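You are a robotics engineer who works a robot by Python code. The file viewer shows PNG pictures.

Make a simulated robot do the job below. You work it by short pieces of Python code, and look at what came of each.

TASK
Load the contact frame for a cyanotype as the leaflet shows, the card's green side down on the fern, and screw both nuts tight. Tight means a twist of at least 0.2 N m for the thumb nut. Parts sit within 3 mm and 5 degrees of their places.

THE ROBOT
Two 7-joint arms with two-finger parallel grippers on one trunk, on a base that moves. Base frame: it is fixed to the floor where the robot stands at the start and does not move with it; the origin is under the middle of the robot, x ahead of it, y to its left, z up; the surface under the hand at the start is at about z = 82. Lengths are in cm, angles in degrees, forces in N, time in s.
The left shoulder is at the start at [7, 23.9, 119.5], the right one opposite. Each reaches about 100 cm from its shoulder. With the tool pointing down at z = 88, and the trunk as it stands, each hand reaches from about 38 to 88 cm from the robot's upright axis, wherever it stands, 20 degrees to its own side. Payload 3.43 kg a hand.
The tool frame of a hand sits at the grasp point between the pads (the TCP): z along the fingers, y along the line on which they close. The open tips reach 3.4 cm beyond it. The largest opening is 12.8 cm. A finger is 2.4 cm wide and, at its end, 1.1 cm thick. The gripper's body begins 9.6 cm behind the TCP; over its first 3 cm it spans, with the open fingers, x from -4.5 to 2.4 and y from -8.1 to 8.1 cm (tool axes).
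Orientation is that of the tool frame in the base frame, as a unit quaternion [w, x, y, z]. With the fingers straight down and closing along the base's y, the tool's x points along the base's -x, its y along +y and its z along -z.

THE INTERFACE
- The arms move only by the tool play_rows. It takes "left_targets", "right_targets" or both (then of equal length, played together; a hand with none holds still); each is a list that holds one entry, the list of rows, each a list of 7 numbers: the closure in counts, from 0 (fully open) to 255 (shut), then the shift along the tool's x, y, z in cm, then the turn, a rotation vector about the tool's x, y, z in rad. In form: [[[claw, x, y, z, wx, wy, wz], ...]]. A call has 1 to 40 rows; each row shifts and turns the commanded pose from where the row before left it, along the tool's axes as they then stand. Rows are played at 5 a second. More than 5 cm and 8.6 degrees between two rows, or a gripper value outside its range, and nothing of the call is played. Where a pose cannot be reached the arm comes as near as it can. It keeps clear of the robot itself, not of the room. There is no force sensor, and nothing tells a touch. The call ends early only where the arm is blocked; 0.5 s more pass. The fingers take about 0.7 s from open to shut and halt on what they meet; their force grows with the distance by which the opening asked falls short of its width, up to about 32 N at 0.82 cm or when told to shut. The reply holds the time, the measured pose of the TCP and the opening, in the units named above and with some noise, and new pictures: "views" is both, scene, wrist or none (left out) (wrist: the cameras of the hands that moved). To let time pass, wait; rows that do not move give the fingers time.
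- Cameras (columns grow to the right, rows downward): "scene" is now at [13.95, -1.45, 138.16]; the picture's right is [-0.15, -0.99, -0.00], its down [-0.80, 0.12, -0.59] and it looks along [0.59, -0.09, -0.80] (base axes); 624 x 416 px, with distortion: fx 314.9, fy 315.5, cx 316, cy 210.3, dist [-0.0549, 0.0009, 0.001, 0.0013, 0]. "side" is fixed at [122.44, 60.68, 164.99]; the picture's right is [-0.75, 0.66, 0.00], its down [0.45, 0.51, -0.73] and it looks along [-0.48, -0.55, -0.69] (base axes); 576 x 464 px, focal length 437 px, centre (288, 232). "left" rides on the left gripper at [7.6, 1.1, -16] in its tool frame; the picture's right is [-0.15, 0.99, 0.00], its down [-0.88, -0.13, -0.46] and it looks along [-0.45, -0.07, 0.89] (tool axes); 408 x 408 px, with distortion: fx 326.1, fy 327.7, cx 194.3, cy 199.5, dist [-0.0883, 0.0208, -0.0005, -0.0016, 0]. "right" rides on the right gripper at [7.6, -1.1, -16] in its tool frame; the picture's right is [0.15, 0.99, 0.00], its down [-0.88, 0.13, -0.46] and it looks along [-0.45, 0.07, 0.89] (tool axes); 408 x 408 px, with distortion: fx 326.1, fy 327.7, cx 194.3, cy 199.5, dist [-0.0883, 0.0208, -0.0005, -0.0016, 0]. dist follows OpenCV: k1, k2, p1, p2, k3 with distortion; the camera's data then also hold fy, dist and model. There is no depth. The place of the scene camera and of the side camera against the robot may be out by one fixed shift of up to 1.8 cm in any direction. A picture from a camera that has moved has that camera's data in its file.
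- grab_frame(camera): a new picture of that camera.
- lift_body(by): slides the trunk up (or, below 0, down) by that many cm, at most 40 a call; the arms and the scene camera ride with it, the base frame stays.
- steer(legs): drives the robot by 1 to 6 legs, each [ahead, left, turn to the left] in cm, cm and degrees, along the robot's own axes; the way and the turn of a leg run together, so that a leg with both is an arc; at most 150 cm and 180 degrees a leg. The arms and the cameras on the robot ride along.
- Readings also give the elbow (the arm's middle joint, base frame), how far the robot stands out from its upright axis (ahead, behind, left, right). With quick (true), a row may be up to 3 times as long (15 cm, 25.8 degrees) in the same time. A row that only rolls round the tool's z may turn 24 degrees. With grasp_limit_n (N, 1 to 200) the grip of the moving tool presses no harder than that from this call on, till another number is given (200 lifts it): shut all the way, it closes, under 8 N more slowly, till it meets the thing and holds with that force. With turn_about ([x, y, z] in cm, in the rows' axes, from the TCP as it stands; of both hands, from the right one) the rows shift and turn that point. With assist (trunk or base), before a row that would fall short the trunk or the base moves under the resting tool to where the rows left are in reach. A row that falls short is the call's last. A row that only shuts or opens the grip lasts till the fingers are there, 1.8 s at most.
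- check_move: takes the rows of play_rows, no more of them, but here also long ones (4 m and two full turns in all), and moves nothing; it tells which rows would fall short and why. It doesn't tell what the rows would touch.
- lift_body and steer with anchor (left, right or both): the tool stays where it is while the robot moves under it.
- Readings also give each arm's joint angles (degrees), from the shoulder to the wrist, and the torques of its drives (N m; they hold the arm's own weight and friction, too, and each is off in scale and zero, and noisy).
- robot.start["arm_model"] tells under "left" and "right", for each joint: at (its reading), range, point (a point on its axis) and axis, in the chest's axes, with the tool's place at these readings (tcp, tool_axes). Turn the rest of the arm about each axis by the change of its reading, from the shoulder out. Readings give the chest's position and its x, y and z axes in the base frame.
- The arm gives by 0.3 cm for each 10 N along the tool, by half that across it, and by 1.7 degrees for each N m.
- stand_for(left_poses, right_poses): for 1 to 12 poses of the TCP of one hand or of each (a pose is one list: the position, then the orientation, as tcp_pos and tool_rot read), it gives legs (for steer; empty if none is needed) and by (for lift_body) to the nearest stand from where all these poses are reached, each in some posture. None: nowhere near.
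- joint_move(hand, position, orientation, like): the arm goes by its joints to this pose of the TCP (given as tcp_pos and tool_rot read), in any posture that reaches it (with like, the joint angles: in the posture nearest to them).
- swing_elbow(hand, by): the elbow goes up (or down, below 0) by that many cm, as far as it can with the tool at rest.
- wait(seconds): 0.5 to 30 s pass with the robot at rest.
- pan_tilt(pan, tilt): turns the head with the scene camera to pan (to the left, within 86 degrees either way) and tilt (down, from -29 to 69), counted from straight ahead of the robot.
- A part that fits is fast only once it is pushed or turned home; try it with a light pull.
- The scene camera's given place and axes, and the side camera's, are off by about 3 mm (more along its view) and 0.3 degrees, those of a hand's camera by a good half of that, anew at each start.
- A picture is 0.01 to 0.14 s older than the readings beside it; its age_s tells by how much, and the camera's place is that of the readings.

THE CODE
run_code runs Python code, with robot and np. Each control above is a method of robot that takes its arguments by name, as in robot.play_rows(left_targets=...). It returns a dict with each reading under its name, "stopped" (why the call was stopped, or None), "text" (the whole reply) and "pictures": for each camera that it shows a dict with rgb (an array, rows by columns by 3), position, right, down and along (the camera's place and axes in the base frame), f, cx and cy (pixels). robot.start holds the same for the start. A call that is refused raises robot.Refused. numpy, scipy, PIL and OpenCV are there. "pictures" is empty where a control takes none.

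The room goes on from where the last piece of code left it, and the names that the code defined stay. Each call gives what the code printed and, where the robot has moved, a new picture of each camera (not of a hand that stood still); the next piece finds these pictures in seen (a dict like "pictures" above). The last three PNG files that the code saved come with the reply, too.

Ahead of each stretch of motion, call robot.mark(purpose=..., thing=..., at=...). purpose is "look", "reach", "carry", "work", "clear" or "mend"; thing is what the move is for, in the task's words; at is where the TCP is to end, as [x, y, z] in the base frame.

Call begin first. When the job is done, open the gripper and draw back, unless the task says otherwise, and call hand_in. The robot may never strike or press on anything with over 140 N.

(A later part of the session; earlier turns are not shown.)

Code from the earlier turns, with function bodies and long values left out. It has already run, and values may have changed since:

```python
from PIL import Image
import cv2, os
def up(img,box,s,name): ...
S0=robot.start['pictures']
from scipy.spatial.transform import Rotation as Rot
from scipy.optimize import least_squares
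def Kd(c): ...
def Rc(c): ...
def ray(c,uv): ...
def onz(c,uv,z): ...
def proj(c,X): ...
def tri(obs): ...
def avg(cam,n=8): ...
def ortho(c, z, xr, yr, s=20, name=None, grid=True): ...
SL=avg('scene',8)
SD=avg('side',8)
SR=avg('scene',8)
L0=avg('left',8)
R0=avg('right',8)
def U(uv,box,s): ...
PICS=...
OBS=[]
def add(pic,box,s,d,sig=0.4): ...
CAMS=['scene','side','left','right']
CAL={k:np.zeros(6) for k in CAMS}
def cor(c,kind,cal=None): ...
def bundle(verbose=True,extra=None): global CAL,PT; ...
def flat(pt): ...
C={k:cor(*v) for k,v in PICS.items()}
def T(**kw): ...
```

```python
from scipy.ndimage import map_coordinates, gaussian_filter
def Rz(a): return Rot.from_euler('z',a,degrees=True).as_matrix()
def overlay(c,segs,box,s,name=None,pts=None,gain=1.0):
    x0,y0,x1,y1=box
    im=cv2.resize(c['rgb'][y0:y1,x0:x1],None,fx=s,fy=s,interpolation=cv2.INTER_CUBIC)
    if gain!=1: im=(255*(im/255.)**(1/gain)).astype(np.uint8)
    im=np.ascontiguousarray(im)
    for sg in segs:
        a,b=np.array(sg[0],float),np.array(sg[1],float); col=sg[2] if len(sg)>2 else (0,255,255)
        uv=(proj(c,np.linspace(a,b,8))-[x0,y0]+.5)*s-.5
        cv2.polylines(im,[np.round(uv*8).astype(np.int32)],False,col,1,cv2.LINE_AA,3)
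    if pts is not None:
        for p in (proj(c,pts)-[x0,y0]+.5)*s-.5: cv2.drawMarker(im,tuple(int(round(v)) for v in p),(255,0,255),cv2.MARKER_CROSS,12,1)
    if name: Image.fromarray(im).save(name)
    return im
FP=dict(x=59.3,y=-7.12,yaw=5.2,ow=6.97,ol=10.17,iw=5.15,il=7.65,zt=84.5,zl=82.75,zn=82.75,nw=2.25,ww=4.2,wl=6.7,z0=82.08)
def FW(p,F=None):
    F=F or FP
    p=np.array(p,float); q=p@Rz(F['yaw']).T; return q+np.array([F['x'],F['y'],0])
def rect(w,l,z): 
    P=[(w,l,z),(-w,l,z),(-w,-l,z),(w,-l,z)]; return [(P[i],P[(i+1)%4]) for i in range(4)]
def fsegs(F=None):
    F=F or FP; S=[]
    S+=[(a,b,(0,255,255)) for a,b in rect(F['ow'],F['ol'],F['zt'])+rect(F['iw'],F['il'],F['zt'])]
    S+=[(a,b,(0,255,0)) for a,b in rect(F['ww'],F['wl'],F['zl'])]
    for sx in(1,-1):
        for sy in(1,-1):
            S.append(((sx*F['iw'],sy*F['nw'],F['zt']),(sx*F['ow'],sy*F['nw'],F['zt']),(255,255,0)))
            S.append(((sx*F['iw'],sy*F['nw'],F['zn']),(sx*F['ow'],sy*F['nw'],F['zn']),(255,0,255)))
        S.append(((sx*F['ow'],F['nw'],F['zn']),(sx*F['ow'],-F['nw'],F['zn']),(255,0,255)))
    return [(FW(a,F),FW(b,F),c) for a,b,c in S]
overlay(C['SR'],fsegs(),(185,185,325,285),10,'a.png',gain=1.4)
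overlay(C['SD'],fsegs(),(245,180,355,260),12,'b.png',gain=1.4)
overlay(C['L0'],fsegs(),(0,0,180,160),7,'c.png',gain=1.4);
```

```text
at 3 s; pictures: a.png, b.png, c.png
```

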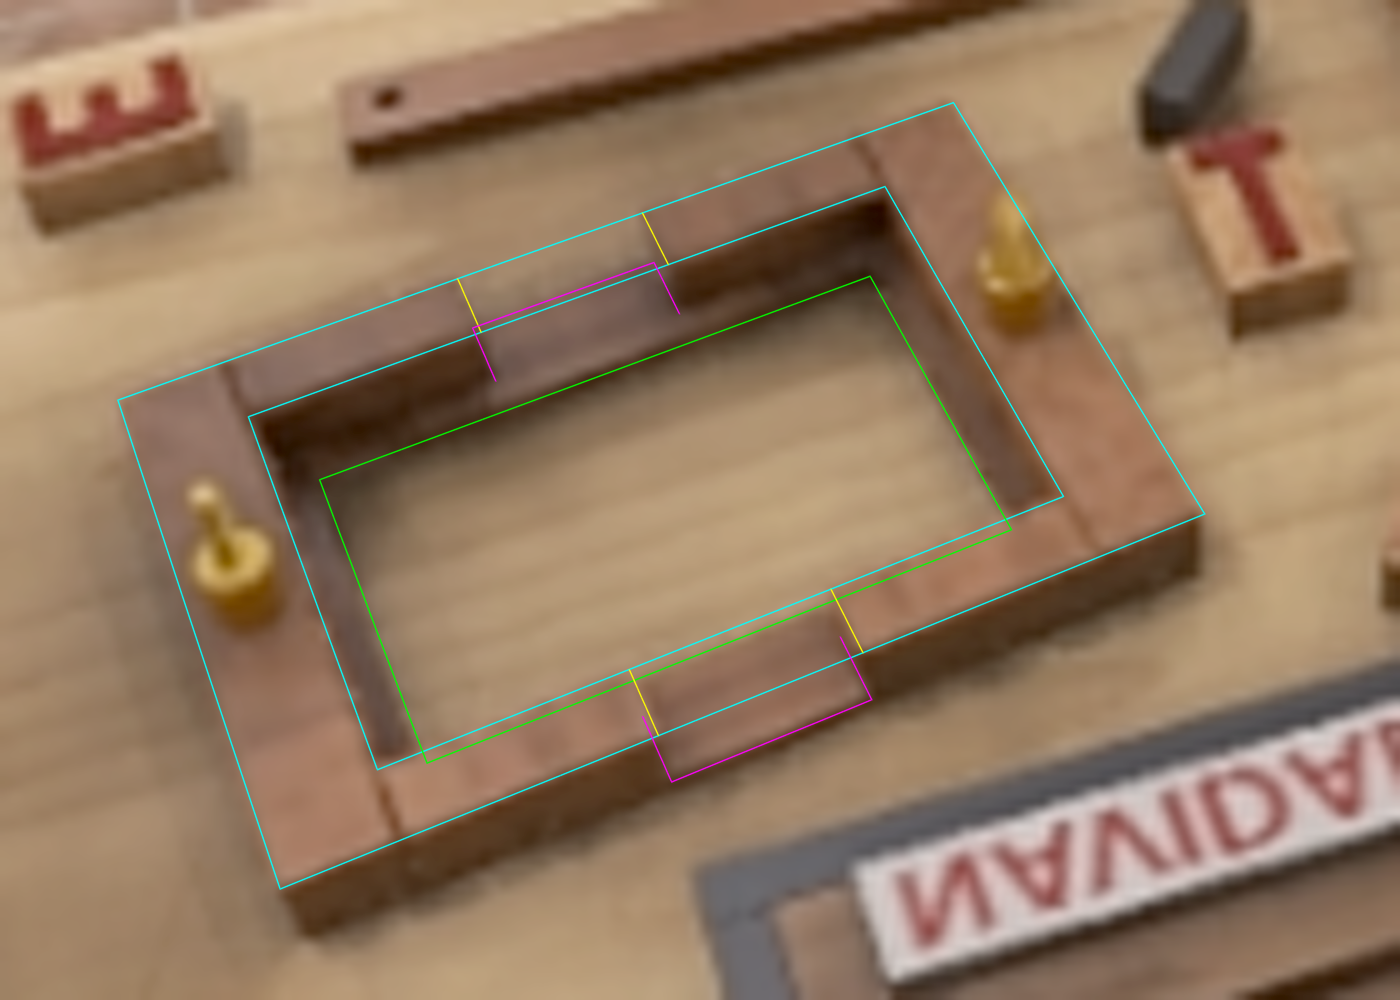

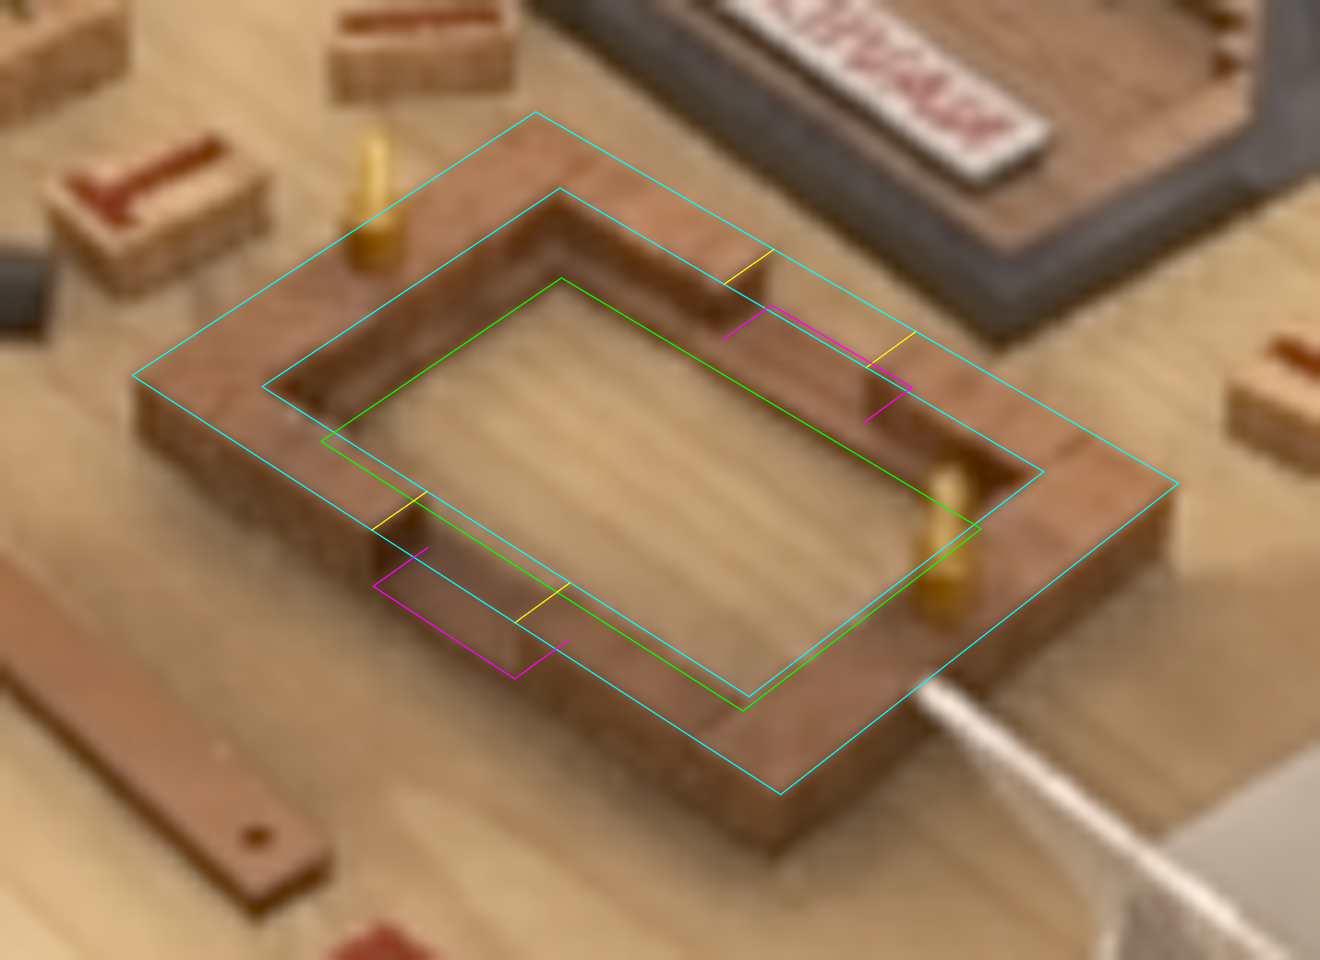

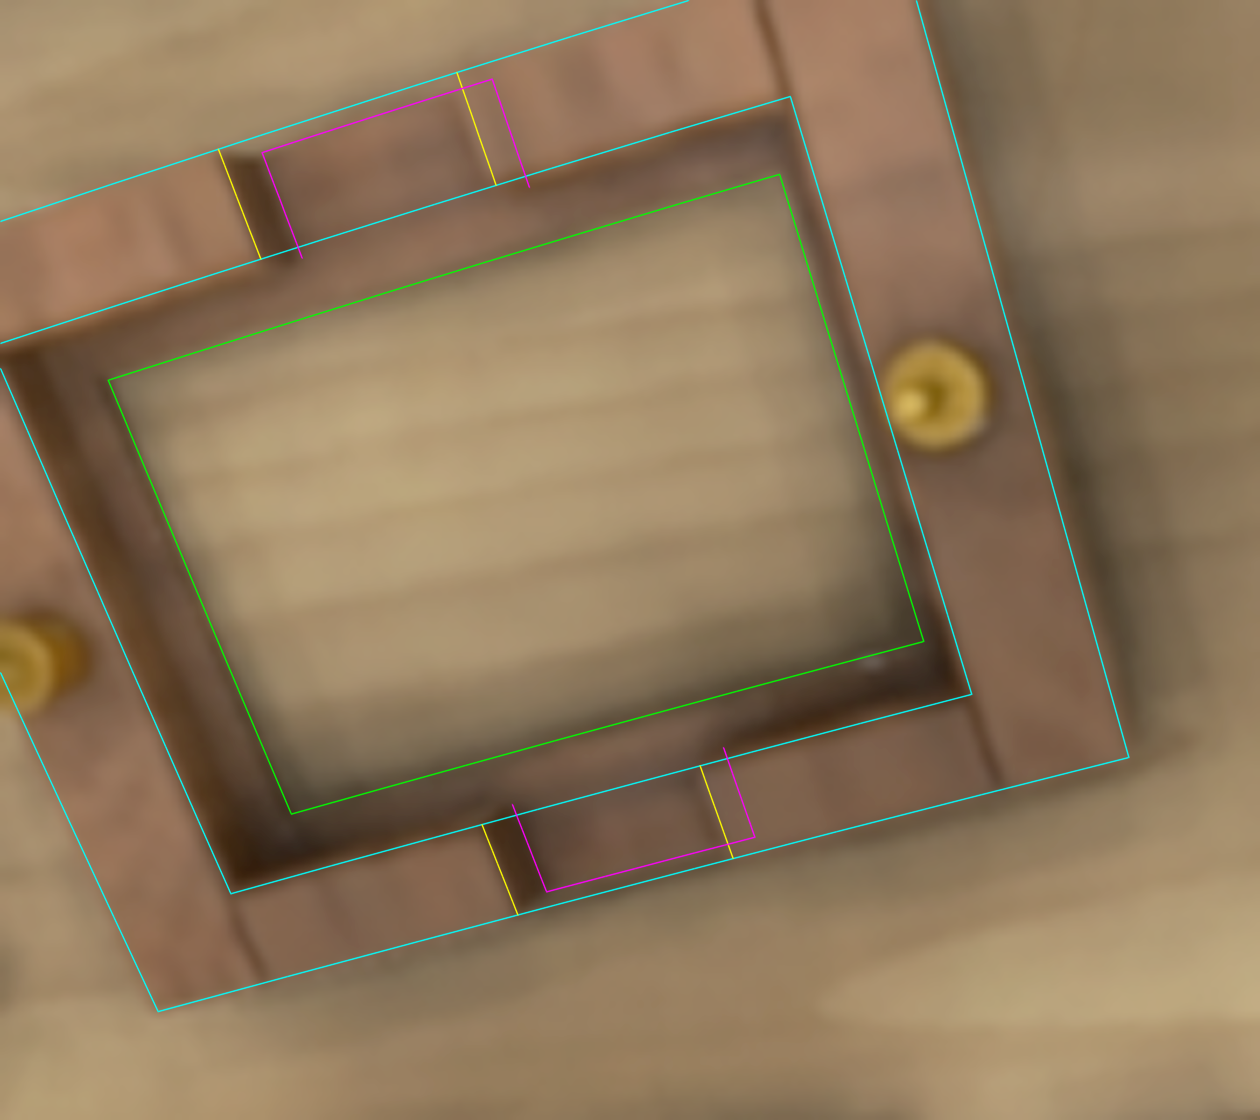

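```python
from scipy.spatial.transform import Slerp
FP.update(zl=82.88,zn=82.88,nw=2.2,ol=10.15,ow=6.93)
AM=robot.start['arm_model']
def q2R(q): return Rot.from_quat([q[1],q[2],q[3],q[0]]).as_matrix()
def R2q(R):
    q=Rot.from_matrix(R).as_quat(); return [float(q[3]),float(q[0]),float(q[1]),float(q[2])]
DOWN=np.diag([-1.,1,-1])
def Rd(yaw): return Rz(yaw)@DOWN
def Rax(ax,a): return Rot.from_rotvec(np.radians(a)*np.array(ax,float)/np.linalg.norm(ax)).as_matrix()
ST=dict(robot.start)
def fk(h,q,chest=None):
    m=AM[h]; R=np.eye(3); t=np.zeros(3); pts=[]
    for i in range(7):
        p=np.array(m['point'][i]); a=np.array(m['axis'][i]); pts.append(R@p+t)
        Ri=Rax(a,q[i]-m['at'][i]); t=t+R@(p-Ri@p); R=R@Ri
    cp,cR=chest if chest is not None else (np.array(ST['chest position']),np.array(ST['chest axes']).T)
    return cR@(R@np.array(m['tcp'])+t)+cp, cR@R@np.array(m['tool_axes']).T, np.array(pts)@cR.T+cp
def ik(h,p,R,q0,chest=None,w=0.01,ez=None):
    rg=np.array(AM[h]['range']); q0=np.clip(np.array(q0,float),rg[:,0]+.01,rg[:,1]-.01)
    def f(q):
        P,RR,pts=fk(h,q,chest)
        e=np.r_[P-p,30*Rot.from_matrix(RR@R.T).as_rotvec(),w*(q-q0)]
        if ez is not None: e=np.r_[e,0.05*(pts[3][2]-ez)]
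        return e
    s=least_squares(f,q0,bounds=(rg[:,0],rg[:,1]))
    return s.x,np.linalg.norm(f(s.x)[:6])
CMD={'left':[np.array(ST['left_tcp_pos']),q2R(ST['left_tool_rot']),0.],'right':[np.array(ST['right_tcp_pos']),q2R(ST['right_tool_rot']),0.]}
def ang(A,B): return np.degrees(np.linalg.norm(Rot.from_matrix(A.T@B).as_rotvec()))
def claw(gap): return float(np.clip(255*(1-gap/12.8),0,255))
def path(start,wps,v=4.5,w=8.0,acc=1.6,rnd=4.0,vend=None):
    """start/wps: (pos,R,claw[,speed]); rounded polyline sampled at 5 Hz. speed in cm per row for the leg ending at that waypoint"""
    P=[np.array(start[0],float)];Rs=[start[1]];G=[start[2]];V=[]
    for wp in wps:
        P.append(np.array(wp[0],float) if wp[0] is not None else P[-1]);Rs.append(wp[1] if wp[1] is not None else Rs[-1]);G.append(wp[2] if len(wp)>2 and wp[2] is not None else G[-1]);V.append(wp[3] if len(wp)>3 else v)
    Ls=[max(np.linalg.norm(P[i+1]-P[i]),ang(Rs[i],Rs[i+1])*v/w,1e-3) for i in range(len(wps))]
    S=np.r_[0,np.cumsum(Ls)]; sl=Slerp(S,Rot.from_matrix(np.array(Rs))); P=np.array(P)
    def lin(s): return np.array([np.interp(s,S,P[:,k]) for k in range(3)])
    def pos(s):
        for i in range(1,len(S)-1):
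            r=min(rnd,0.45*Ls[i-1],0.45*Ls[i])
            if abs(s-S[i])<r:
                t=(s-S[i]+r)/(2*r); return (1-t)**2*lin(S[i]-r)+2*t*(1-t)*P[i]+t*t*lin(S[i]+r)
        return lin(s)
    ss=np.unique(np.r_[np.linspace(0,S[-1],600),S]); vm=np.array([V[min(max(np.searchsorted(S,s)-1,0),len(V)-1)] for s in ss],float)
    vm[0]=min(vm[0],.3); vm[-1]=min(vm[-1],.2)
    for i in range(1,len(ss)): vm[i]=min(vm[i],np.sqrt(vm[i-1]**2+2*acc*(ss[i]-ss[i-1])))
    for i in range(len(ss)-2,-1,-1): vm[i]=min(vm[i],np.sqrt(vm[i+1]**2+2*acc*(ss[i+1]-ss[i])))
    tt=np.r_[0,np.cumsum(np.diff(ss)/((vm[1:]+vm[:-1])/2))]
    n=max(1,int(np.ceil(tt[-1])))
    out=[]
    for s in np.interp(np.linspace(0,tt[-1],n+1)[1:],tt,ss):
        s=min(s,S[-1]); out.append((pos(s),sl(s).as_matrix(),float(np.interp(s,S,G))))
    return out
def torows(start,poses):
    p,R=start[0],start[1]; rows=[]
    for P,RR,g in poses:
        rows.append([float(g)]+[float(x) for x in R.T@(P-p)]+[float(x) for x in Rot.from_matrix(R.T@RR).as_rotvec()]); p,R=P,RR
    return rows
def show(r):
    for h in('left','right'):
        p=np.array(r[h+'_tcp_pos']);R=q2R(r[h+'_tool_rot'])
        print(h,p,'err',(p-CMD[h][0]).round(2),np.degrees(Rot.from_matrix(R@CMD[h][1].T).as_rotvec()).round(2),'gap',r[h+'_finger_gap'],'q',r[h+'_joint angles'],'elb',r[h+'_elbow'],'tq',r[h+'_joint torques'])
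    print('t',r['t'],'stopped',r['stopped'],'chest',r['chest position'])
def play(L=None,R=None,views='none',quiet=False,**kw):
    global ST
    ps={'left':list(L) if L else None,'right':list(R) if R else None}
    n=max(len(v) for v in ps.values() if v)
    for h in ps:
        if ps[h]: ps[h]+= [ps[h][-1]]*(n-len(ps[h]))
    for i in range(0,n,40):
        a={h+'_targets':[torows(CMD[h],ps[h][i:i+40])] for h in ps if ps[h]}
        if views!='none' and i+40>=n: a['views']=views
        r=robot.play_rows(**a,**kw); ST=r
        for h in ps:
            if ps[h]: CMD[h]=list(ps[h][i:i+40][-1])
        if r['stopped']:
            print('STOPPED',r['text']); break
    if not quiet: show(r)
    return r
def chk(L=None,R=None):
    a={}
    n=max(len(x) for x in (L,R) if x)
    if L: a['left_targets']=[torows(CMD['left'],(list(L)+[L[-1]]*(n-len(L))))]
    if R: a['right_targets']=[torows(CMD['right'],(list(R)+[R[-1]]*(n-len(R))))]
    r=robot.check_move(**a); print(r['text']); return r
def simq(h,poses,q0=None,chest=None):
    q=np.array(q0 if q0 is not None else ST[h+'_joint angles']); out=[]
    for p,R,g in poses:
        q,e=ik(h,p,R,q,chest); out.append((q,e,fk(h,q,chest)[2]))
    return out
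for h in('left','right'): print(fk(h,ST[h+'_joint angles'])[0],fk(h,ST[h+'_joint angles'])[2][3])
def Rh(psi):  # right tool horizontal, heading psi, tool y down
    z=np.array([np.cos(np.radians(psi)),np.sin(np.radians(psi)),0]);y=np.array([0,0,-1.]);return np.stack([np.cross(y,z),y,z],1)
for dh in (0,10):
  ch=(np.array(ST['chest position'])+[0,0,dh],np.array(ST['chest axes']).T)
  for psi in (60,90,110):
    pr=path(CMD['right'],[([65.7,-32.2,100],Rd(-92),0),([65.7,-32.2,93],None),([65.7,-32.2,106],None),([57,-14,106],Rh(psi))])
    o=simq('right',pr[::2]+pr[-1:],chest=ch); print(dh,psi,o[-1][0].round(0),max(x[1] for x in o).round(2),o[-1][2][3].round(0))
  pl=path(CMD['left'],[([52,-8,112],Rd(0),0),([59.3,-7.1,95],Rd(95)),([59.3,-7.1,86.3],Rd(95))])
  o=simq('left',pl,chest=ch)
  for x in o[::4]+o[-1:]: print('L',x[0].round(0),x[1].round(2),x[2][3].round(0),x[2][5].round(0))
r=chk(R=[([65.7,-32.2,100],Rd(-92),0),([65.7,-32.2,93],Rd(-92),0),([65.7,-32.2,106],Rd(-92),0),(np.array([57,-14,106]),Rh(90),0)][:0]+path(CMD['right'],[([65.7,-32.2,100],Rd(-92),0),([65.7,-32.2,93],None),([65.7,-32.2,106],None),([57,-14,106],Rh(90))]))
print(r.keys())
```

```text
[ 64.61920908   8.25871246 112.23797566] [ 47.63107365  35.96071048 126.33134294]
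[ 48.33565096 -32.43862559 111.33872477] [ 32.71486447 -58.42141261 119.90381354]
0 60 [ 47.  63. -61. 125. -55.   4.  35.] 0.03 [ 24. -61. 106.]
0 90 [ 45.  51. -46. 102. -33.  53.  14.] 0.01 [ 29. -56. 101.]
0 110 [ 54.  43. -51.  86. -29.  78.  10.] 0.01 [ 35. -51. 102.]
L [  98.   20.  -78.   83.  -84.  106. -115.] 0.0 [ 48.  35. 126.] [ 64.   7. 135.]
L [ 99.   9. -77.  93. -80. 103. -94.] 0.0 [ 49.  27. 127.] [ 54.  -5. 136.]
L [ 97.   6. -81.  93. -82.  99. -67.] 0.0 [ 50.  25. 125.] [ 54.  -8. 131.]
L [ 94.   7. -86.  91. -86.  95. -39.] 0.0 [ 50.  26. 122.] [ 56.  -7. 125.]
L [ 89.   6. -89.  87. -91.  91. -11.] 0.0 [ 50.  25. 119.] [ 59.  -7. 120.]
L [ 82.   6. -94.  84. -97.  85.  -6.] 0.0 [ 49.  25. 113.] [ 59.  -7. 110.]
L [ 82.   6. -94.  84. -97.  85.  -6.] 0.0 [ 49.  25. 113.] [ 59.  -7. 110.]
10 60 [ 23.  53. -41. 117. -55.  15.  20.] 0.01 [ 20. -57. 105.]
10 90 [ 34.  45. -41.  95. -39.  59.   6.] 0.01 [ 27. -53. 105.]
10 110 [ 45.  38. -47.  78. -36.  84.   3.] 0.01 [ 34. -48. 106.]
L [  91.   21.  -82.   88.  -90.   99. -114.] 0.0 [ 48.  36. 130.] [ 64.   7. 135.]
L [ 91.  10. -82.  97. -88.  98. -93.] 0.0 [ 50.  28. 131.] [ 54.  -5. 136.]
L [ 88.   7. -84.  96. -92.  96. -66.] 0.0 [ 50.  26. 128.] [ 54.  -8. 131.]
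L [ 83.   7. -87.  91. -97.  93. -39.] 0.0 [ 50.  26. 124.] [ 56.  -7. 125.]
L [  78.    6.  -88.   85. -102.   90.  -13.] 0.0 [ 49.  25. 120.] [ 59.  -7. 120.]
L [  70.    5.  -92.   78. -108.   83.  -10.] 0.0 [ 47.  24. 115.] [ 59.  -7. 110.]
L [  70.    5.  -92.   78. -108.   83.  -10.] 0.0 [ 47.  24. 115.] [ 59.  -7. 110.]
every row is in reach
dict_keys(['stopped', 'text', 'every row is in reach', 'pictures'])
at 3 s; pictures: scene, side
```

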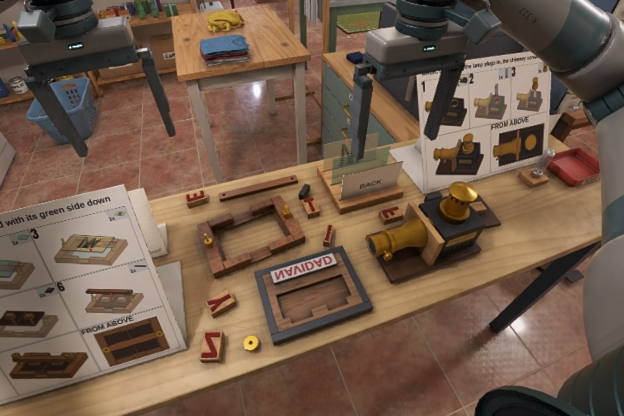

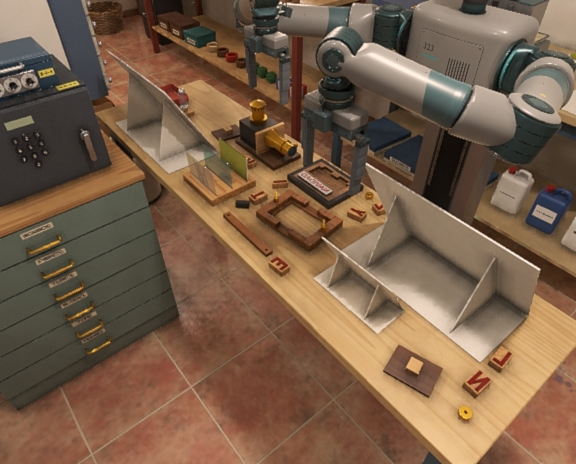

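```python
def gridq(a,b,c,d,n=14,m=30):
    a,b,c,d=map(lambda x:np.array(x,float),(a,b,c,d))
    return np.array([(1-s)*((1-t)*a+t*b)+s*((1-t)*d+t*c) for s in np.linspace(0,1,n) for t in np.linspace(0,1,m)])
OB={'leaflet':gridq((39.8,8.7,82),(41.3,50.8,82),(56.3,50.8,108.5),(54.7,8.7,108.5),20,40),
 'small':gridq((61.5,10.6,82),(62,31.6,82),(69.6,32,95.5),(69,11,95.5)),
 'leaflet2':gridq((56.3,-51,82),(54.3,-93,82),(68.8,-93,108.5),(70.8,-51,108.5),20,40),
 'lantern':np.vstack([[[42.2+2.6*np.cos(a),-45.6+2.6*np.sin(a),z] for a in np.linspace(0,6.28,12) for z in (93,96,98.5)],gridq((37.5,-39,92),(37.5,-50.5,92),(46.5,-50.5,92),(46.5,-39,92),6,6)])}
def segd(a,b,P):
    t=np.clip((P-a)@(b-a)/((b-a)@(b-a)),0,1); return np.linalg.norm(P-(a+t[:,None]*(b-a)),axis=1).min()
def boxd(p,R,lo,hi,P):
    q=(P-p)@R; return np.linalg.norm(np.maximum(np.maximum(np.array(lo)-q,q-np.array(hi)),0),axis=1).min()
def clear(h,q,chest=None):
    p,R,J=fk(h,q,chest); best=(99,)
    sy=1.1 if h=='left' else -1.1
    for k,P in OB.items():
        for nm,d in (('upper',segd(J[1],J[3],P)-7),('fore',segd(J[3],J[5],P)-6),('wrist',segd(J[5],p-R[:,2]*15,P)-5.5),('body',boxd(p,R,(-4.5,-8.1,-16),(2.6,8.1,-9.6),P)),('cam',boxd(p,R,(2,sy-2.5,-19),(10,sy+2.5,-14),P)),('fing',boxd(p,R,(-1.3,-8.1,-9.6),(1.3,8.1,3.4),P))):
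            if d<best[0]: best=(round(float(d),1),k,nm)
    return best
for dh in (6,12,18):
  ch=(np.array(ST['chest position'])+[0,0,dh],np.array(ST['chest axes']).T)
  q=np.array([82,6,-94,84,-97,85,-6.])
  for ez in (118,124,130,136):
    for it in range(6): q,e=ik('left',np.array([59.3,-7.1,86.3]),Rd(95),q,ch,w=0.002,ez=ez)
    print(dh,ez,q.round(0),e.round(2),fk('left',q,ch)[2][3].round(0),clear('left',q,ch))
print(robot.stand_for(left_poses=[[73.2,54.7,85.7]+R2q(Rd(90)),[72.9,42.6,86.3]+R2q(Rd(100)),[59.3,-7.1,86.3]+R2q(Rd(95))],right_poses=[[36.1,-1.2,85.7]+R2q(Rd(0)),[73.5,-12.8,85.7]+R2q(Rd(-92))])['text'])
```

```text
6 118 [  81.    5. -101.   81.  -97.   77.   -7.] 0.0 [ 49.  24. 118.] (-0.7, 'leaflet', 'fore')
6 124 [  90.    2. -115.   81.  -86.   65.   -7.] 0.0 [ 50.  22. 124.] (2.1, 'leaflet', 'fore')
6 130 [  99.   -4. -131.   81.  -71.   52.  -10.] 0.0 [ 49.  18. 130.] (5.0, 'leaflet', 'fore')
6 136 [ 107.  -13. -147.   81.  -48.   38.  -21.] 0.0 [ 47.  12. 135.] (7.4, 'leaflet', 'fore')
12 118 [  72.    4.  -98.   76. -105.   78.  -10.] 0.0 [ 48.  24. 118.] (-0.6, 'leaflet', 'fore')
12 124 [  82.    1. -113.   76.  -93.   66.   -8.] 0.0 [ 49.  22. 124.] (2.2, 'leaflet', 'fore')
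12 130 [  91.   -4. -129.   76.  -78.   52.   -9.] 0.0 [ 50.  18. 130.] (5.0, 'leaflet', 'fore')
12 136 [  99.  -13. -147.   76.  -55.   38.  -18.] 0.0 [ 48.  12. 135.] (7.5, 'leaflet', 'fore')
18 118 [  63.    3.  -92.   70. -115.   78.  -15.] 0.0 [ 45.  23. 118.] (-0.1, 'leaflet', 'fore')
18 124 [  73.    1. -109.   70. -100.   66.  -11.] 0.0 [ 48.  21. 124.] (2.3, 'leaflet', 'fore')
18 130 [  83.   -4. -128.   70.  -84.   53.  -11.] 0.0 [ 49.  18. 130.] (5.0, 'leaflet', 'fore')
18 136 [  91.  -13. -147.   70.  -61.   38.  -17.] 0.0 [ 48.  12. 135.] (7.5, 'leaflet', 'fore')
legs: [[15.0, 0.0, 0.0]]
by: 10.0
at 3 s; pictures: scene, side
```

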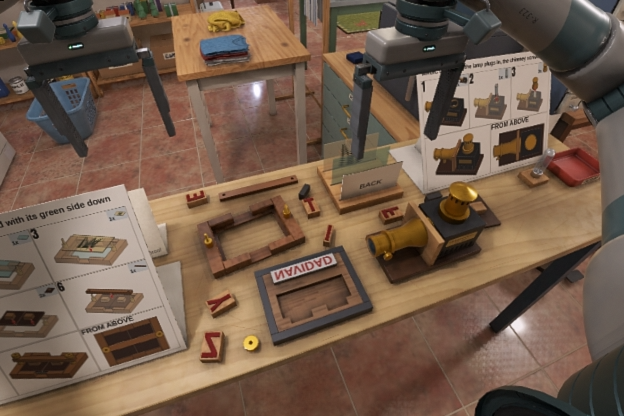

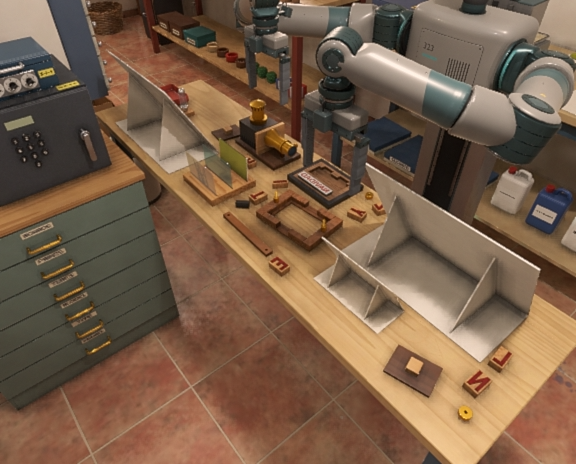

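```python
keysL={'plate':([59.3,-7.1,86.3],95),'back':([59,-3.4,87.5],95),'stud':([58.5,1.7,90.6],60),'back2':([72.9,42.6,86.2],103),'nut2':([73.2,54.7,85.7],60)}
keysR={'fern':([71.7,-32.4,93],-92),'nut1':([36.1,-1.2,85.7],0),'back1':([46.3,-59.2,86.2],-99),'bar':([73.5,-12.8,85.7],-92),'studL':([58.5,1.7,90.6],-60)}
for dx,dy,dh in ((0,0,12),(10,0,12),(10,-8,12),(14,-10,14),(0,-15,12)):
  ch=(np.array(ST['chest position'])+[dx,dy,dh],np.array(ST['chest axes']).T)
  print('---',dx,dy,dh)
  for k,(p,y) in keysL.items():
    s=k
    for ez in (118,126,134):
      q=np.array([82,6,-110,84,-90,70,-6.])
      for it in range(4): q,e=ik('left',np.array(p),Rd(y),q,ch,w=0.002,ez=ez)
      s+=f" | e{e:.1f} ez{fk('left',q,ch)[2][3][2]:.0f} q2={q[1]:.0f} q3={q[2]:.0f} q4={q[3]:.0f} {clear('left',q,ch)[::2]}"
    print(s)
  for k,(p,y) in keysR.items():
      q=np.array([70,30,-80,90,-90,90,-20.])
      for it in range(4): q,e=ik('right',np.array(p),Rd(y),q,ch,w=0.002,ez=120)
      print('  R',k,round(e,1),q.round(0),clear('right',q,ch))
```

```text
--- 0 0 12
plate | e0.0 ez118 q2=4 q3=-98 q4=76 (-0.6, 'fore') | e0.0 ez126 q2=-0 q3=-118 q4=76 (3.1, 'fore') | e0.0 ez134 q2=-10 q3=-142 q4=76 (6.9, 'fore')
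back | e0.0 ez118 q2=9 q3=-95 q4=82 (-0.8, 'fore') | e0.0 ez126 q2=6 q3=-115 q4=82 (2.0, 'fore') | e0.0 ez134 q2=-3 q3=-136 q4=82 (4.6, 'fore')
stud | e0.0 ez118 q2=17 q3=-90 q4=91 (0.0, 'body') | e0.0 ez126 q2=15 q3=-109 q4=91 (0.0, 'body') | e0.0 ez134 q2=9 q3=-128 q4=91 (0.0, 'body')
back2 | e0.0 ez118 q2=37 q3=-78 q4=51 (-0.6, 'fore') | e0.0 ez126 q2=35 q3=-123 q4=51 (3.3, 'fore') | e0.0 ez130 q2=29 q3=-147 q4=51 (4.9, 'fore')
nut2 | e0.0 ez118 q2=33 q3=-66 q4=22 (-0.6, 'fore') | e0.0 ez123 q2=30 q3=-147 q4=23 (1.8, 'fore') | e0.1 ez123 q2=30 q3=-147 q4=24 (1.9, 'fore')
  R fern 0.0 [  70.   37.  -77.   69. -105.   86.  -57.] (12.7, 'leaflet2', 'fore')
  R nut1 0.0 [  76.   13. -116.  123. -118.   74.  -64.] (3.0, 'leaflet', 'fing')
  R back1 0.0 [  23.   75.  -42.   95. -106.   74.  -66.] (1.6, 'leaflet2', 'fing')
  R bar 0.0 [ 75.  15. -98.  55. -96.  72. -46.] (14.4, 'small', 'cam')
  R studL 0.0 [  75.   12.  -95.   87. -105.   81.  -43.] (0.0, 'leaflet', 'cam')
--- 10 0 12
plate | e0.0 ez118 q2=7 q3=-102 q4=95 (0.5, 'fore') | e0.0 ez126 q2=2 q3=-118 q4=95 (3.9, 'fore') | e0.0 ez134 q2=-7 q3=-135 q4=95 (7.1, 'fore')
back | e0.0 ez118 q2=12 q3=-100 q4=101 (0.3, 'fore') | e0.0 ez126 q2=8 q3=-116 q4=101 (2.9, 'fore') | e0.0 ez134 q2=0 q3=-132 q4=101 (5.0, 'fore')
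stud | e0.0 ez118 q2=20 q3=-95 q4=109 (0.0, 'body') | e0.0 ez126 q2=17 q3=-111 q4=109 (0.0, 'body') | e0.0 ez134 q2=10 q3=-127 q4=109 (0.0, 'body')
back2 | e0.0 ez118 q2=52 q3=-77 q4=81 (-0.4, 'fore') | e0.0 ez126 q2=51 q3=-112 q4=81 (3.7, 'fore') | e0.0 ez134 q2=41 q3=-147 q4=81 (5.1, 'cam')
nut2 | e0.0 ez118 q2=55 q3=-70 q4=66 (1.2, 'fore') | e0.0 ez126 q2=54 q3=-114 q4=66 (4.3, 'fore') | e0.0 ez132 q2=46 q3=-147 q4=66 (6.3, 'fore')
  R fern 0.0 [  67.   48.  -78.   94. -106.   86.  -43.] (10.6, 'leaflet2', 'fore')
  R nut1 0.0 [  77.    4. -125.  134. -126.   75.  -41.] (3.0, 'leaflet', 'fing')
  R back1 0.0 [ -28.   74.    6.  108. -111.   74.  -64.] (1.6, 'leaflet2', 'fing')
  R bar 0.0 [  74.   25.  -99.   83. -103.   73.  -27.] (14.4, 'small', 'cam')
  R studL 0.0 [  75.   14.  -99.  106. -108.   82.  -26.] (0.0, 'leaflet', 'cam')
--- 10 -8 12
plate | e0.0 ez118 q2=17 q3=-102 q4=104 (0.2, 'fore') | e0.0 ez126 q2=13 q3=-119 q4=104 (3.8, 'fore') | e0.0 ez134 q2=4 q3=-136 q4=104 (7.1, 'fore')
back | e0.0 ez118 q2=23 q3=-99 q4=109 (-0.1, 'fore') | e0.0 ez126 q2=19 q3=-117 q4=109 (2.7, 'fore') | e0.0 ez134 q2=11 q3=-134 q4=109 (5.0, 'fore')
stud | e0.0 ez118 q2=31 q3=-93 q4=115 (0.0, 'body') | e0.0 ez126 q2=28 q3=-111 q4=115 (0.0, 'body') | e0.0 ez134 q2=21 q3=-128 q4=115 (0.0, 'body')
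back2 | e0.0 ez118 q2=55 q3=-71 q4=73 (-0.6, 'fore') | e0.0 ez126 q2=54 q3=-112 q4=73 (3.3, 'fore') | e0.0 ez133 q2=46 q3=-147 q4=73 (5.1, 'cam')
nut2 | e0.0 ez118 q2=54 q3=-67 q4=52 (-0.7, 'fore') | e0.0 ez126 q2=53 q3=-121 q4=52 (3.3, 'fore') | e0.0 ez129 q2=48 q3=-147 q4=52 (5.0, 'fore')
  R fern 0.0 [  70.   41.  -82.   95. -106.   86.  -34.] (9.0, 'leaflet2', 'fore')
  R nut1 0.0 [  77.   -6. -121.  124. -119.   74.  -42.] (3.0, 'leaflet', 'fing')
  R back1 0.0 [ -14.   76.  -11.  118. -115.   75.  -50.] (1.6, 'leaflet2', 'fing')
  R bar 0.0 [  75.   16. -101.   78. -102.   73.  -22.] (13.4, 'leaflet2', 'upper')
  R studL 0.0 [  75.    4.  -99.   97. -106.   82.  -25.] (0.0, 'leaflet', 'cam')
--- 14 -10 14
plate | e0.0 ez118 q2=20 q3=-103 q4=110 (0.9, 'fore') | e0.0 ez126 q2=15 q3=-120 q4=110 (4.5, 'fore') | e0.0 ez134 q2=6 q3=-137 q4=110 (7.7, 'fore')
back | e0.0 ez118 q2=26 q3=-101 q4=115 (0.3, 'fore') | e0.0 ez126 q2=21 q3=-118 q4=115 (3.1, 'fore') | e0.0 ez134 q2=13 q3=-135 q4=115 (5.4, 'fore')
stud | e0.0 ez118 q2=34 q3=-94 q4=121 (0.0, 'body') | e0.0 ez126 q2=31 q3=-112 q4=121 (0.0, 'body') | e0.0 ez134 q2=24 q3=-130 q4=121 (0.0, 'body')
back2 | e0.0 ez118 q2=58 q3=-62 q4=78 (-0.6, 'fore') | e0.0 ez126 q2=60 q3=-103 q4=78 (3.3, 'fore') | e0.0 ez134 q2=51 q3=-146 q4=78 (5.1, 'cam')
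nut2 | e0.0 ez118 q2=57 q3=-56 q4=57 (-0.7, 'fore') | e0.0 ez126 q2=59 q3=-109 q4=57 (3.3, 'fore') | e0.0 ez131 q2=52 q3=-147 q4=57 (5.8, 'fore')
  R fern 0.0 [  66.   41.  -82.  102. -109.   86.  -28.] (7.8, 'leaflet2', 'fore')
  R nut1 0.0 [  74.  -12. -124.  122. -121.   74.  -37.] (3.0, 'leaflet', 'fing')
  R back1 0.0 [ -26.   72.   -3.  123. -121.   75.  -47.] (1.6, 'leaflet2', 'fing')
  R bar 0.0 [  72.   15. -101.   84. -106.   73.  -15.] (10.5, 'leaflet2', 'upper')
  R studL 0.0 [  72.    1. -101.   99. -109.   82.  -19.] (0.0, 'leaflet', 'cam')
--- 0 -15 12
plate | e0.0 ez118 q2=23 q3=-95 q4=91 (-0.2, 'fore') | e0.0 ez126 q2=19 q3=-116 q4=91 (3.2, 'fore') | e0.0 ez134 q2=10 q3=-138 q4=91 (6.8, 'fore')
back | e0.0 ez118 q2=28 q3=-92 q4=94 (-0.6, 'fore') | e0.0 ez126 q2=25 q3=-114 q4=94 (2.0, 'fore') | e0.0 ez134 q2=17 q3=-135 q4=94 (4.6, 'fore')
stud | e0.0 ez118 q2=35 q3=-85 q4=100 (0.0, 'body') | e0.0 ez126 q2=33 q3=-107 q4=100 (0.0, 'body') | e0.0 ez134 q2=27 q3=-129 q4=100 (0.0, 'body')
back2 | e0.3 ez119 q2=30 q3=-98 q4=10 (0.6, 'fore') | e0.3 ez120 q2=29 q3=-147 q4=13 (1.0, 'fore') | e0.4 ez121 q2=30 q3=-147 q4=15 (1.3, 'fore')
nut2 | e5.4 ez120 q2=37 q3=-100 q4=10 (-0.4, 'fore') | e5.4 ez120 q2=37 q3=-102 q4=10 (-0.4, 'fore') | e5.4 ez120 q2=37 q3=-106 q4=10 (-0.4, 'fore')
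  R fern 0.0 [  73.   24.  -82.   70. -105.   86.  -43.] (10.7, 'leaflet2', 'fore')
  R nut1 0.0 [  76.   -7. -113.  104. -110.   73.  -63.] (3.0, 'leaflet', 'fing')
  R back1 0.0 [  46.   70.  -70.  111. -112.   74.  -39.] (1.6, 'leaflet2', 'fing')
  R bar 0.0 [  75.   -5. -103.   36.  -89.   71.  -45.] (14.4, 'small', 'cam')
  R studL 0.0 [  74.   -8.  -95.   66. -103.   81.  -44.] (0.0, 'leaflet', 'cam')
at 3 s; pictures: none, as the robot has not moved
```

```python
def sync(r,hands=('left','right')):
    global ST
    ST=r
    for h in hands: CMD[h][0]=np.array(r[h+'_tcp_pos']); CMD[h][1]=q2R(r[h+'_tool_rot'])
def plate_axes(n):
    a,b=PT[n+'L'],PT[n+'R']; el=(a-b); el[2]=0; el/=np.linalg.norm(el); return (a+b)/2,el
for n in('card','gl','fe'):
    c,el=plate_axes(n); print(n,c.round(2),np.degrees(np.arctan2(-el[0],el[1])).round(2))
RYAW=-2.05
EL=Rz(RYAW)@np.array([0,1.,0]); EN=Rz(RYAW)@np.array([1.,0,0])
gc=plate_axes('gl')[0]; gp=gc+5*EL
robot.mark(purpose="reach", thing="glass", at=[float(gp[0]),float(gp[1]),93.0])
r=robot.lift_body(by=12,anchor='right'); sync(r); show(r)
pr=path(CMD['right'],[([gp[0],gp[1],104],Rd(-90+RYAW),claw(3.0)),([gp[0],gp[1],98.5],None)])
r=play(R=pr)
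print(clear('right',r['right_joint angles']))
```

```text
card [ 59.66 -36.97  92.5 ] -2.21
gl [ 65.54 -37.13  92.63] -1.72
fe [ 71.57 -37.37  92.55] -2.14
left [ 65.13   8.08 123.88] err [0. 0. 0.] [0. 0. 0.] gap 12.79 q [98.5, 20.5, -77.6, 83.1, -83.8, 106.1, -115.7] elb [47.5, 35.98, 138.1] tq [26.44, 0.12, 7.69, -1.82, 0.07, 0.14, 0.09]
right [ 48.77 -32.48 110.95] err [0. 0. 0.] [0. 0. 0.] gap 12.8 q [74.3, 60.2, -63.7, 124.3, -89.5, 104.7, -117.7] elb [30.38, -59.6, 126.15] tq [19.24, 1.61, 9.41, -1.33, 0.24, -0.17, -0.29]
t 5.6 stopped None chest [0.61, -0.1, 131.22]
left [ 65.14   8.08 123.93] err [0.01 0.   0.05] [0. 0. 0.] gap 12.79 q [98.6, 20.5, -77.6, 83.1, -83.7, 106.2, -115.6] elb [47.5, 35.98, 138.1] tq [25.93, 0.46, 8.29, -0.85, -0.04, 0.07, 0.05]
right [ 65.96 -32.13  98.84] err [0.24 0.01 0.34] [-0.   -0.16  0.11] gap 2.98 q [68.0, 44.2, -67.7, 89.1, -106.1, 95.8, -47.2] elb [37.89, -51.73, 120.15] tq [26.19, 2.02, 10.14, 0.72, 0.22, -0.18, -0.31]
t 10.1 stopped None chest [0.63, -0.06, 131.2]
(13.0, 'lantern', 'fing')
at 10 s; pictures: scene, right, left, side
```

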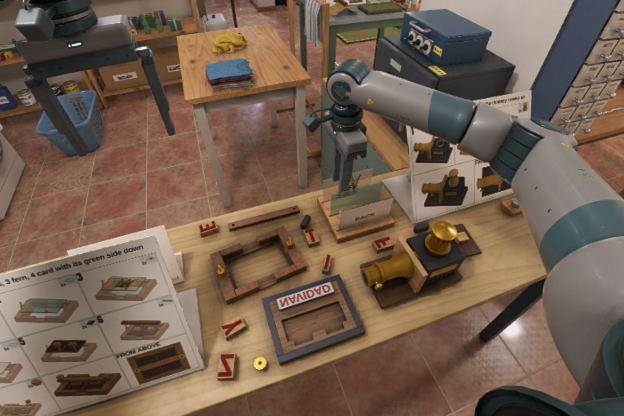

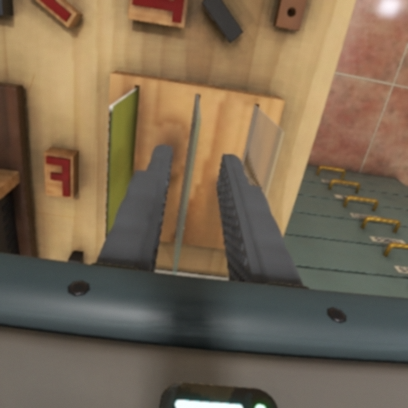

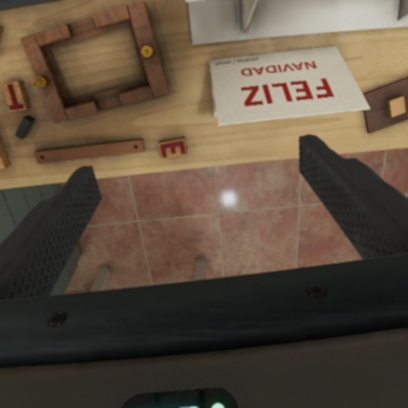

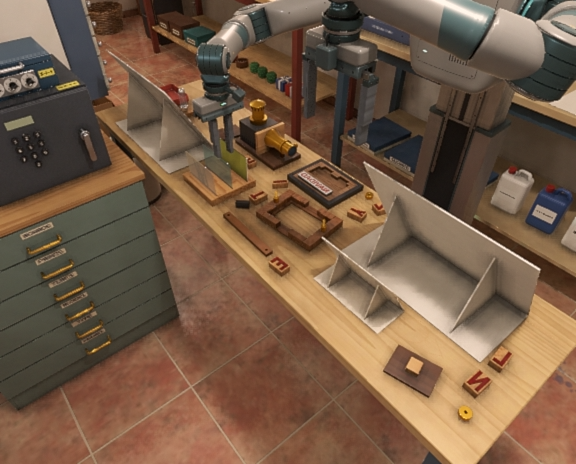

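```python
g=robot.grab_frame(camera='right'); print(g['text']); print(g.keys())
R1=avg('right',6); L1=avg('left',6); S1=avg('scene',6)
def toolof(c,h):
    # nominal tool pose from a hand camera's given pose
    cp,cR=HC[h]; R=Rc(c).T@cR; return np.array(c['position'])-R@cp,R
HC={}
for h in('left','right'):
    c=S0[h]; R=q2R(robot.start[h+'_tool_rot']); p=np.array(robot.start[h+'_tcp_pos'])
    HC[h]=(R.T@(c['position']-p),Rc(c)@R); print(h,HC[h][0].round(2),HC[h][1].round(4))
print(toolof(R1,'right'))
PICS.update(R1=(R1,'right'),L1=(L1,'left'),S1=(S1,'scene'))
def psegs():
    S=[]
    for n in('card','gl','fe'):
        a,b=PT[n+'L'],PT[n+'R']; d=np.array([0,0,8.1]); S+=[(a,b),(a,a-d),(b,b-d)]
    return S
overlay(cor(R1,'right'),psegs(),(90,60,300,290),5,'a.png')
up(R1['rgb'],(90,0,320,200),6,'b.png')
up(L1['rgb'],(0,0,200,180),7,'c.png')
```

```text
taken
dict_keys(['stopped', 'text', 'taken', 'pictures'])
left [  7.66   1.03 -15.98] [[-0.1459  0.9893  0.001 ]
 [-0.8793 -0.1292 -0.4583]
 [-0.4533 -0.0678  0.8888]]
right [  7.52  -1.13 -15.96] [[ 0.1451  0.9894 -0.0001]
 [-0.8804  0.1291 -0.4563]
 [-0.4515  0.0663  0.8898]]
(array([ 65.8760551 , -32.06358196,  98.80208864]), array([[ 0.03273493,  0.99946046,  0.00268682],
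       [ 0.99946375, -0.03273694,  0.00070919],
       [ 0.00079676,  0.00266217, -0.99999614]]))
at 10 s; pictures: a.png, b.png, c.png
```

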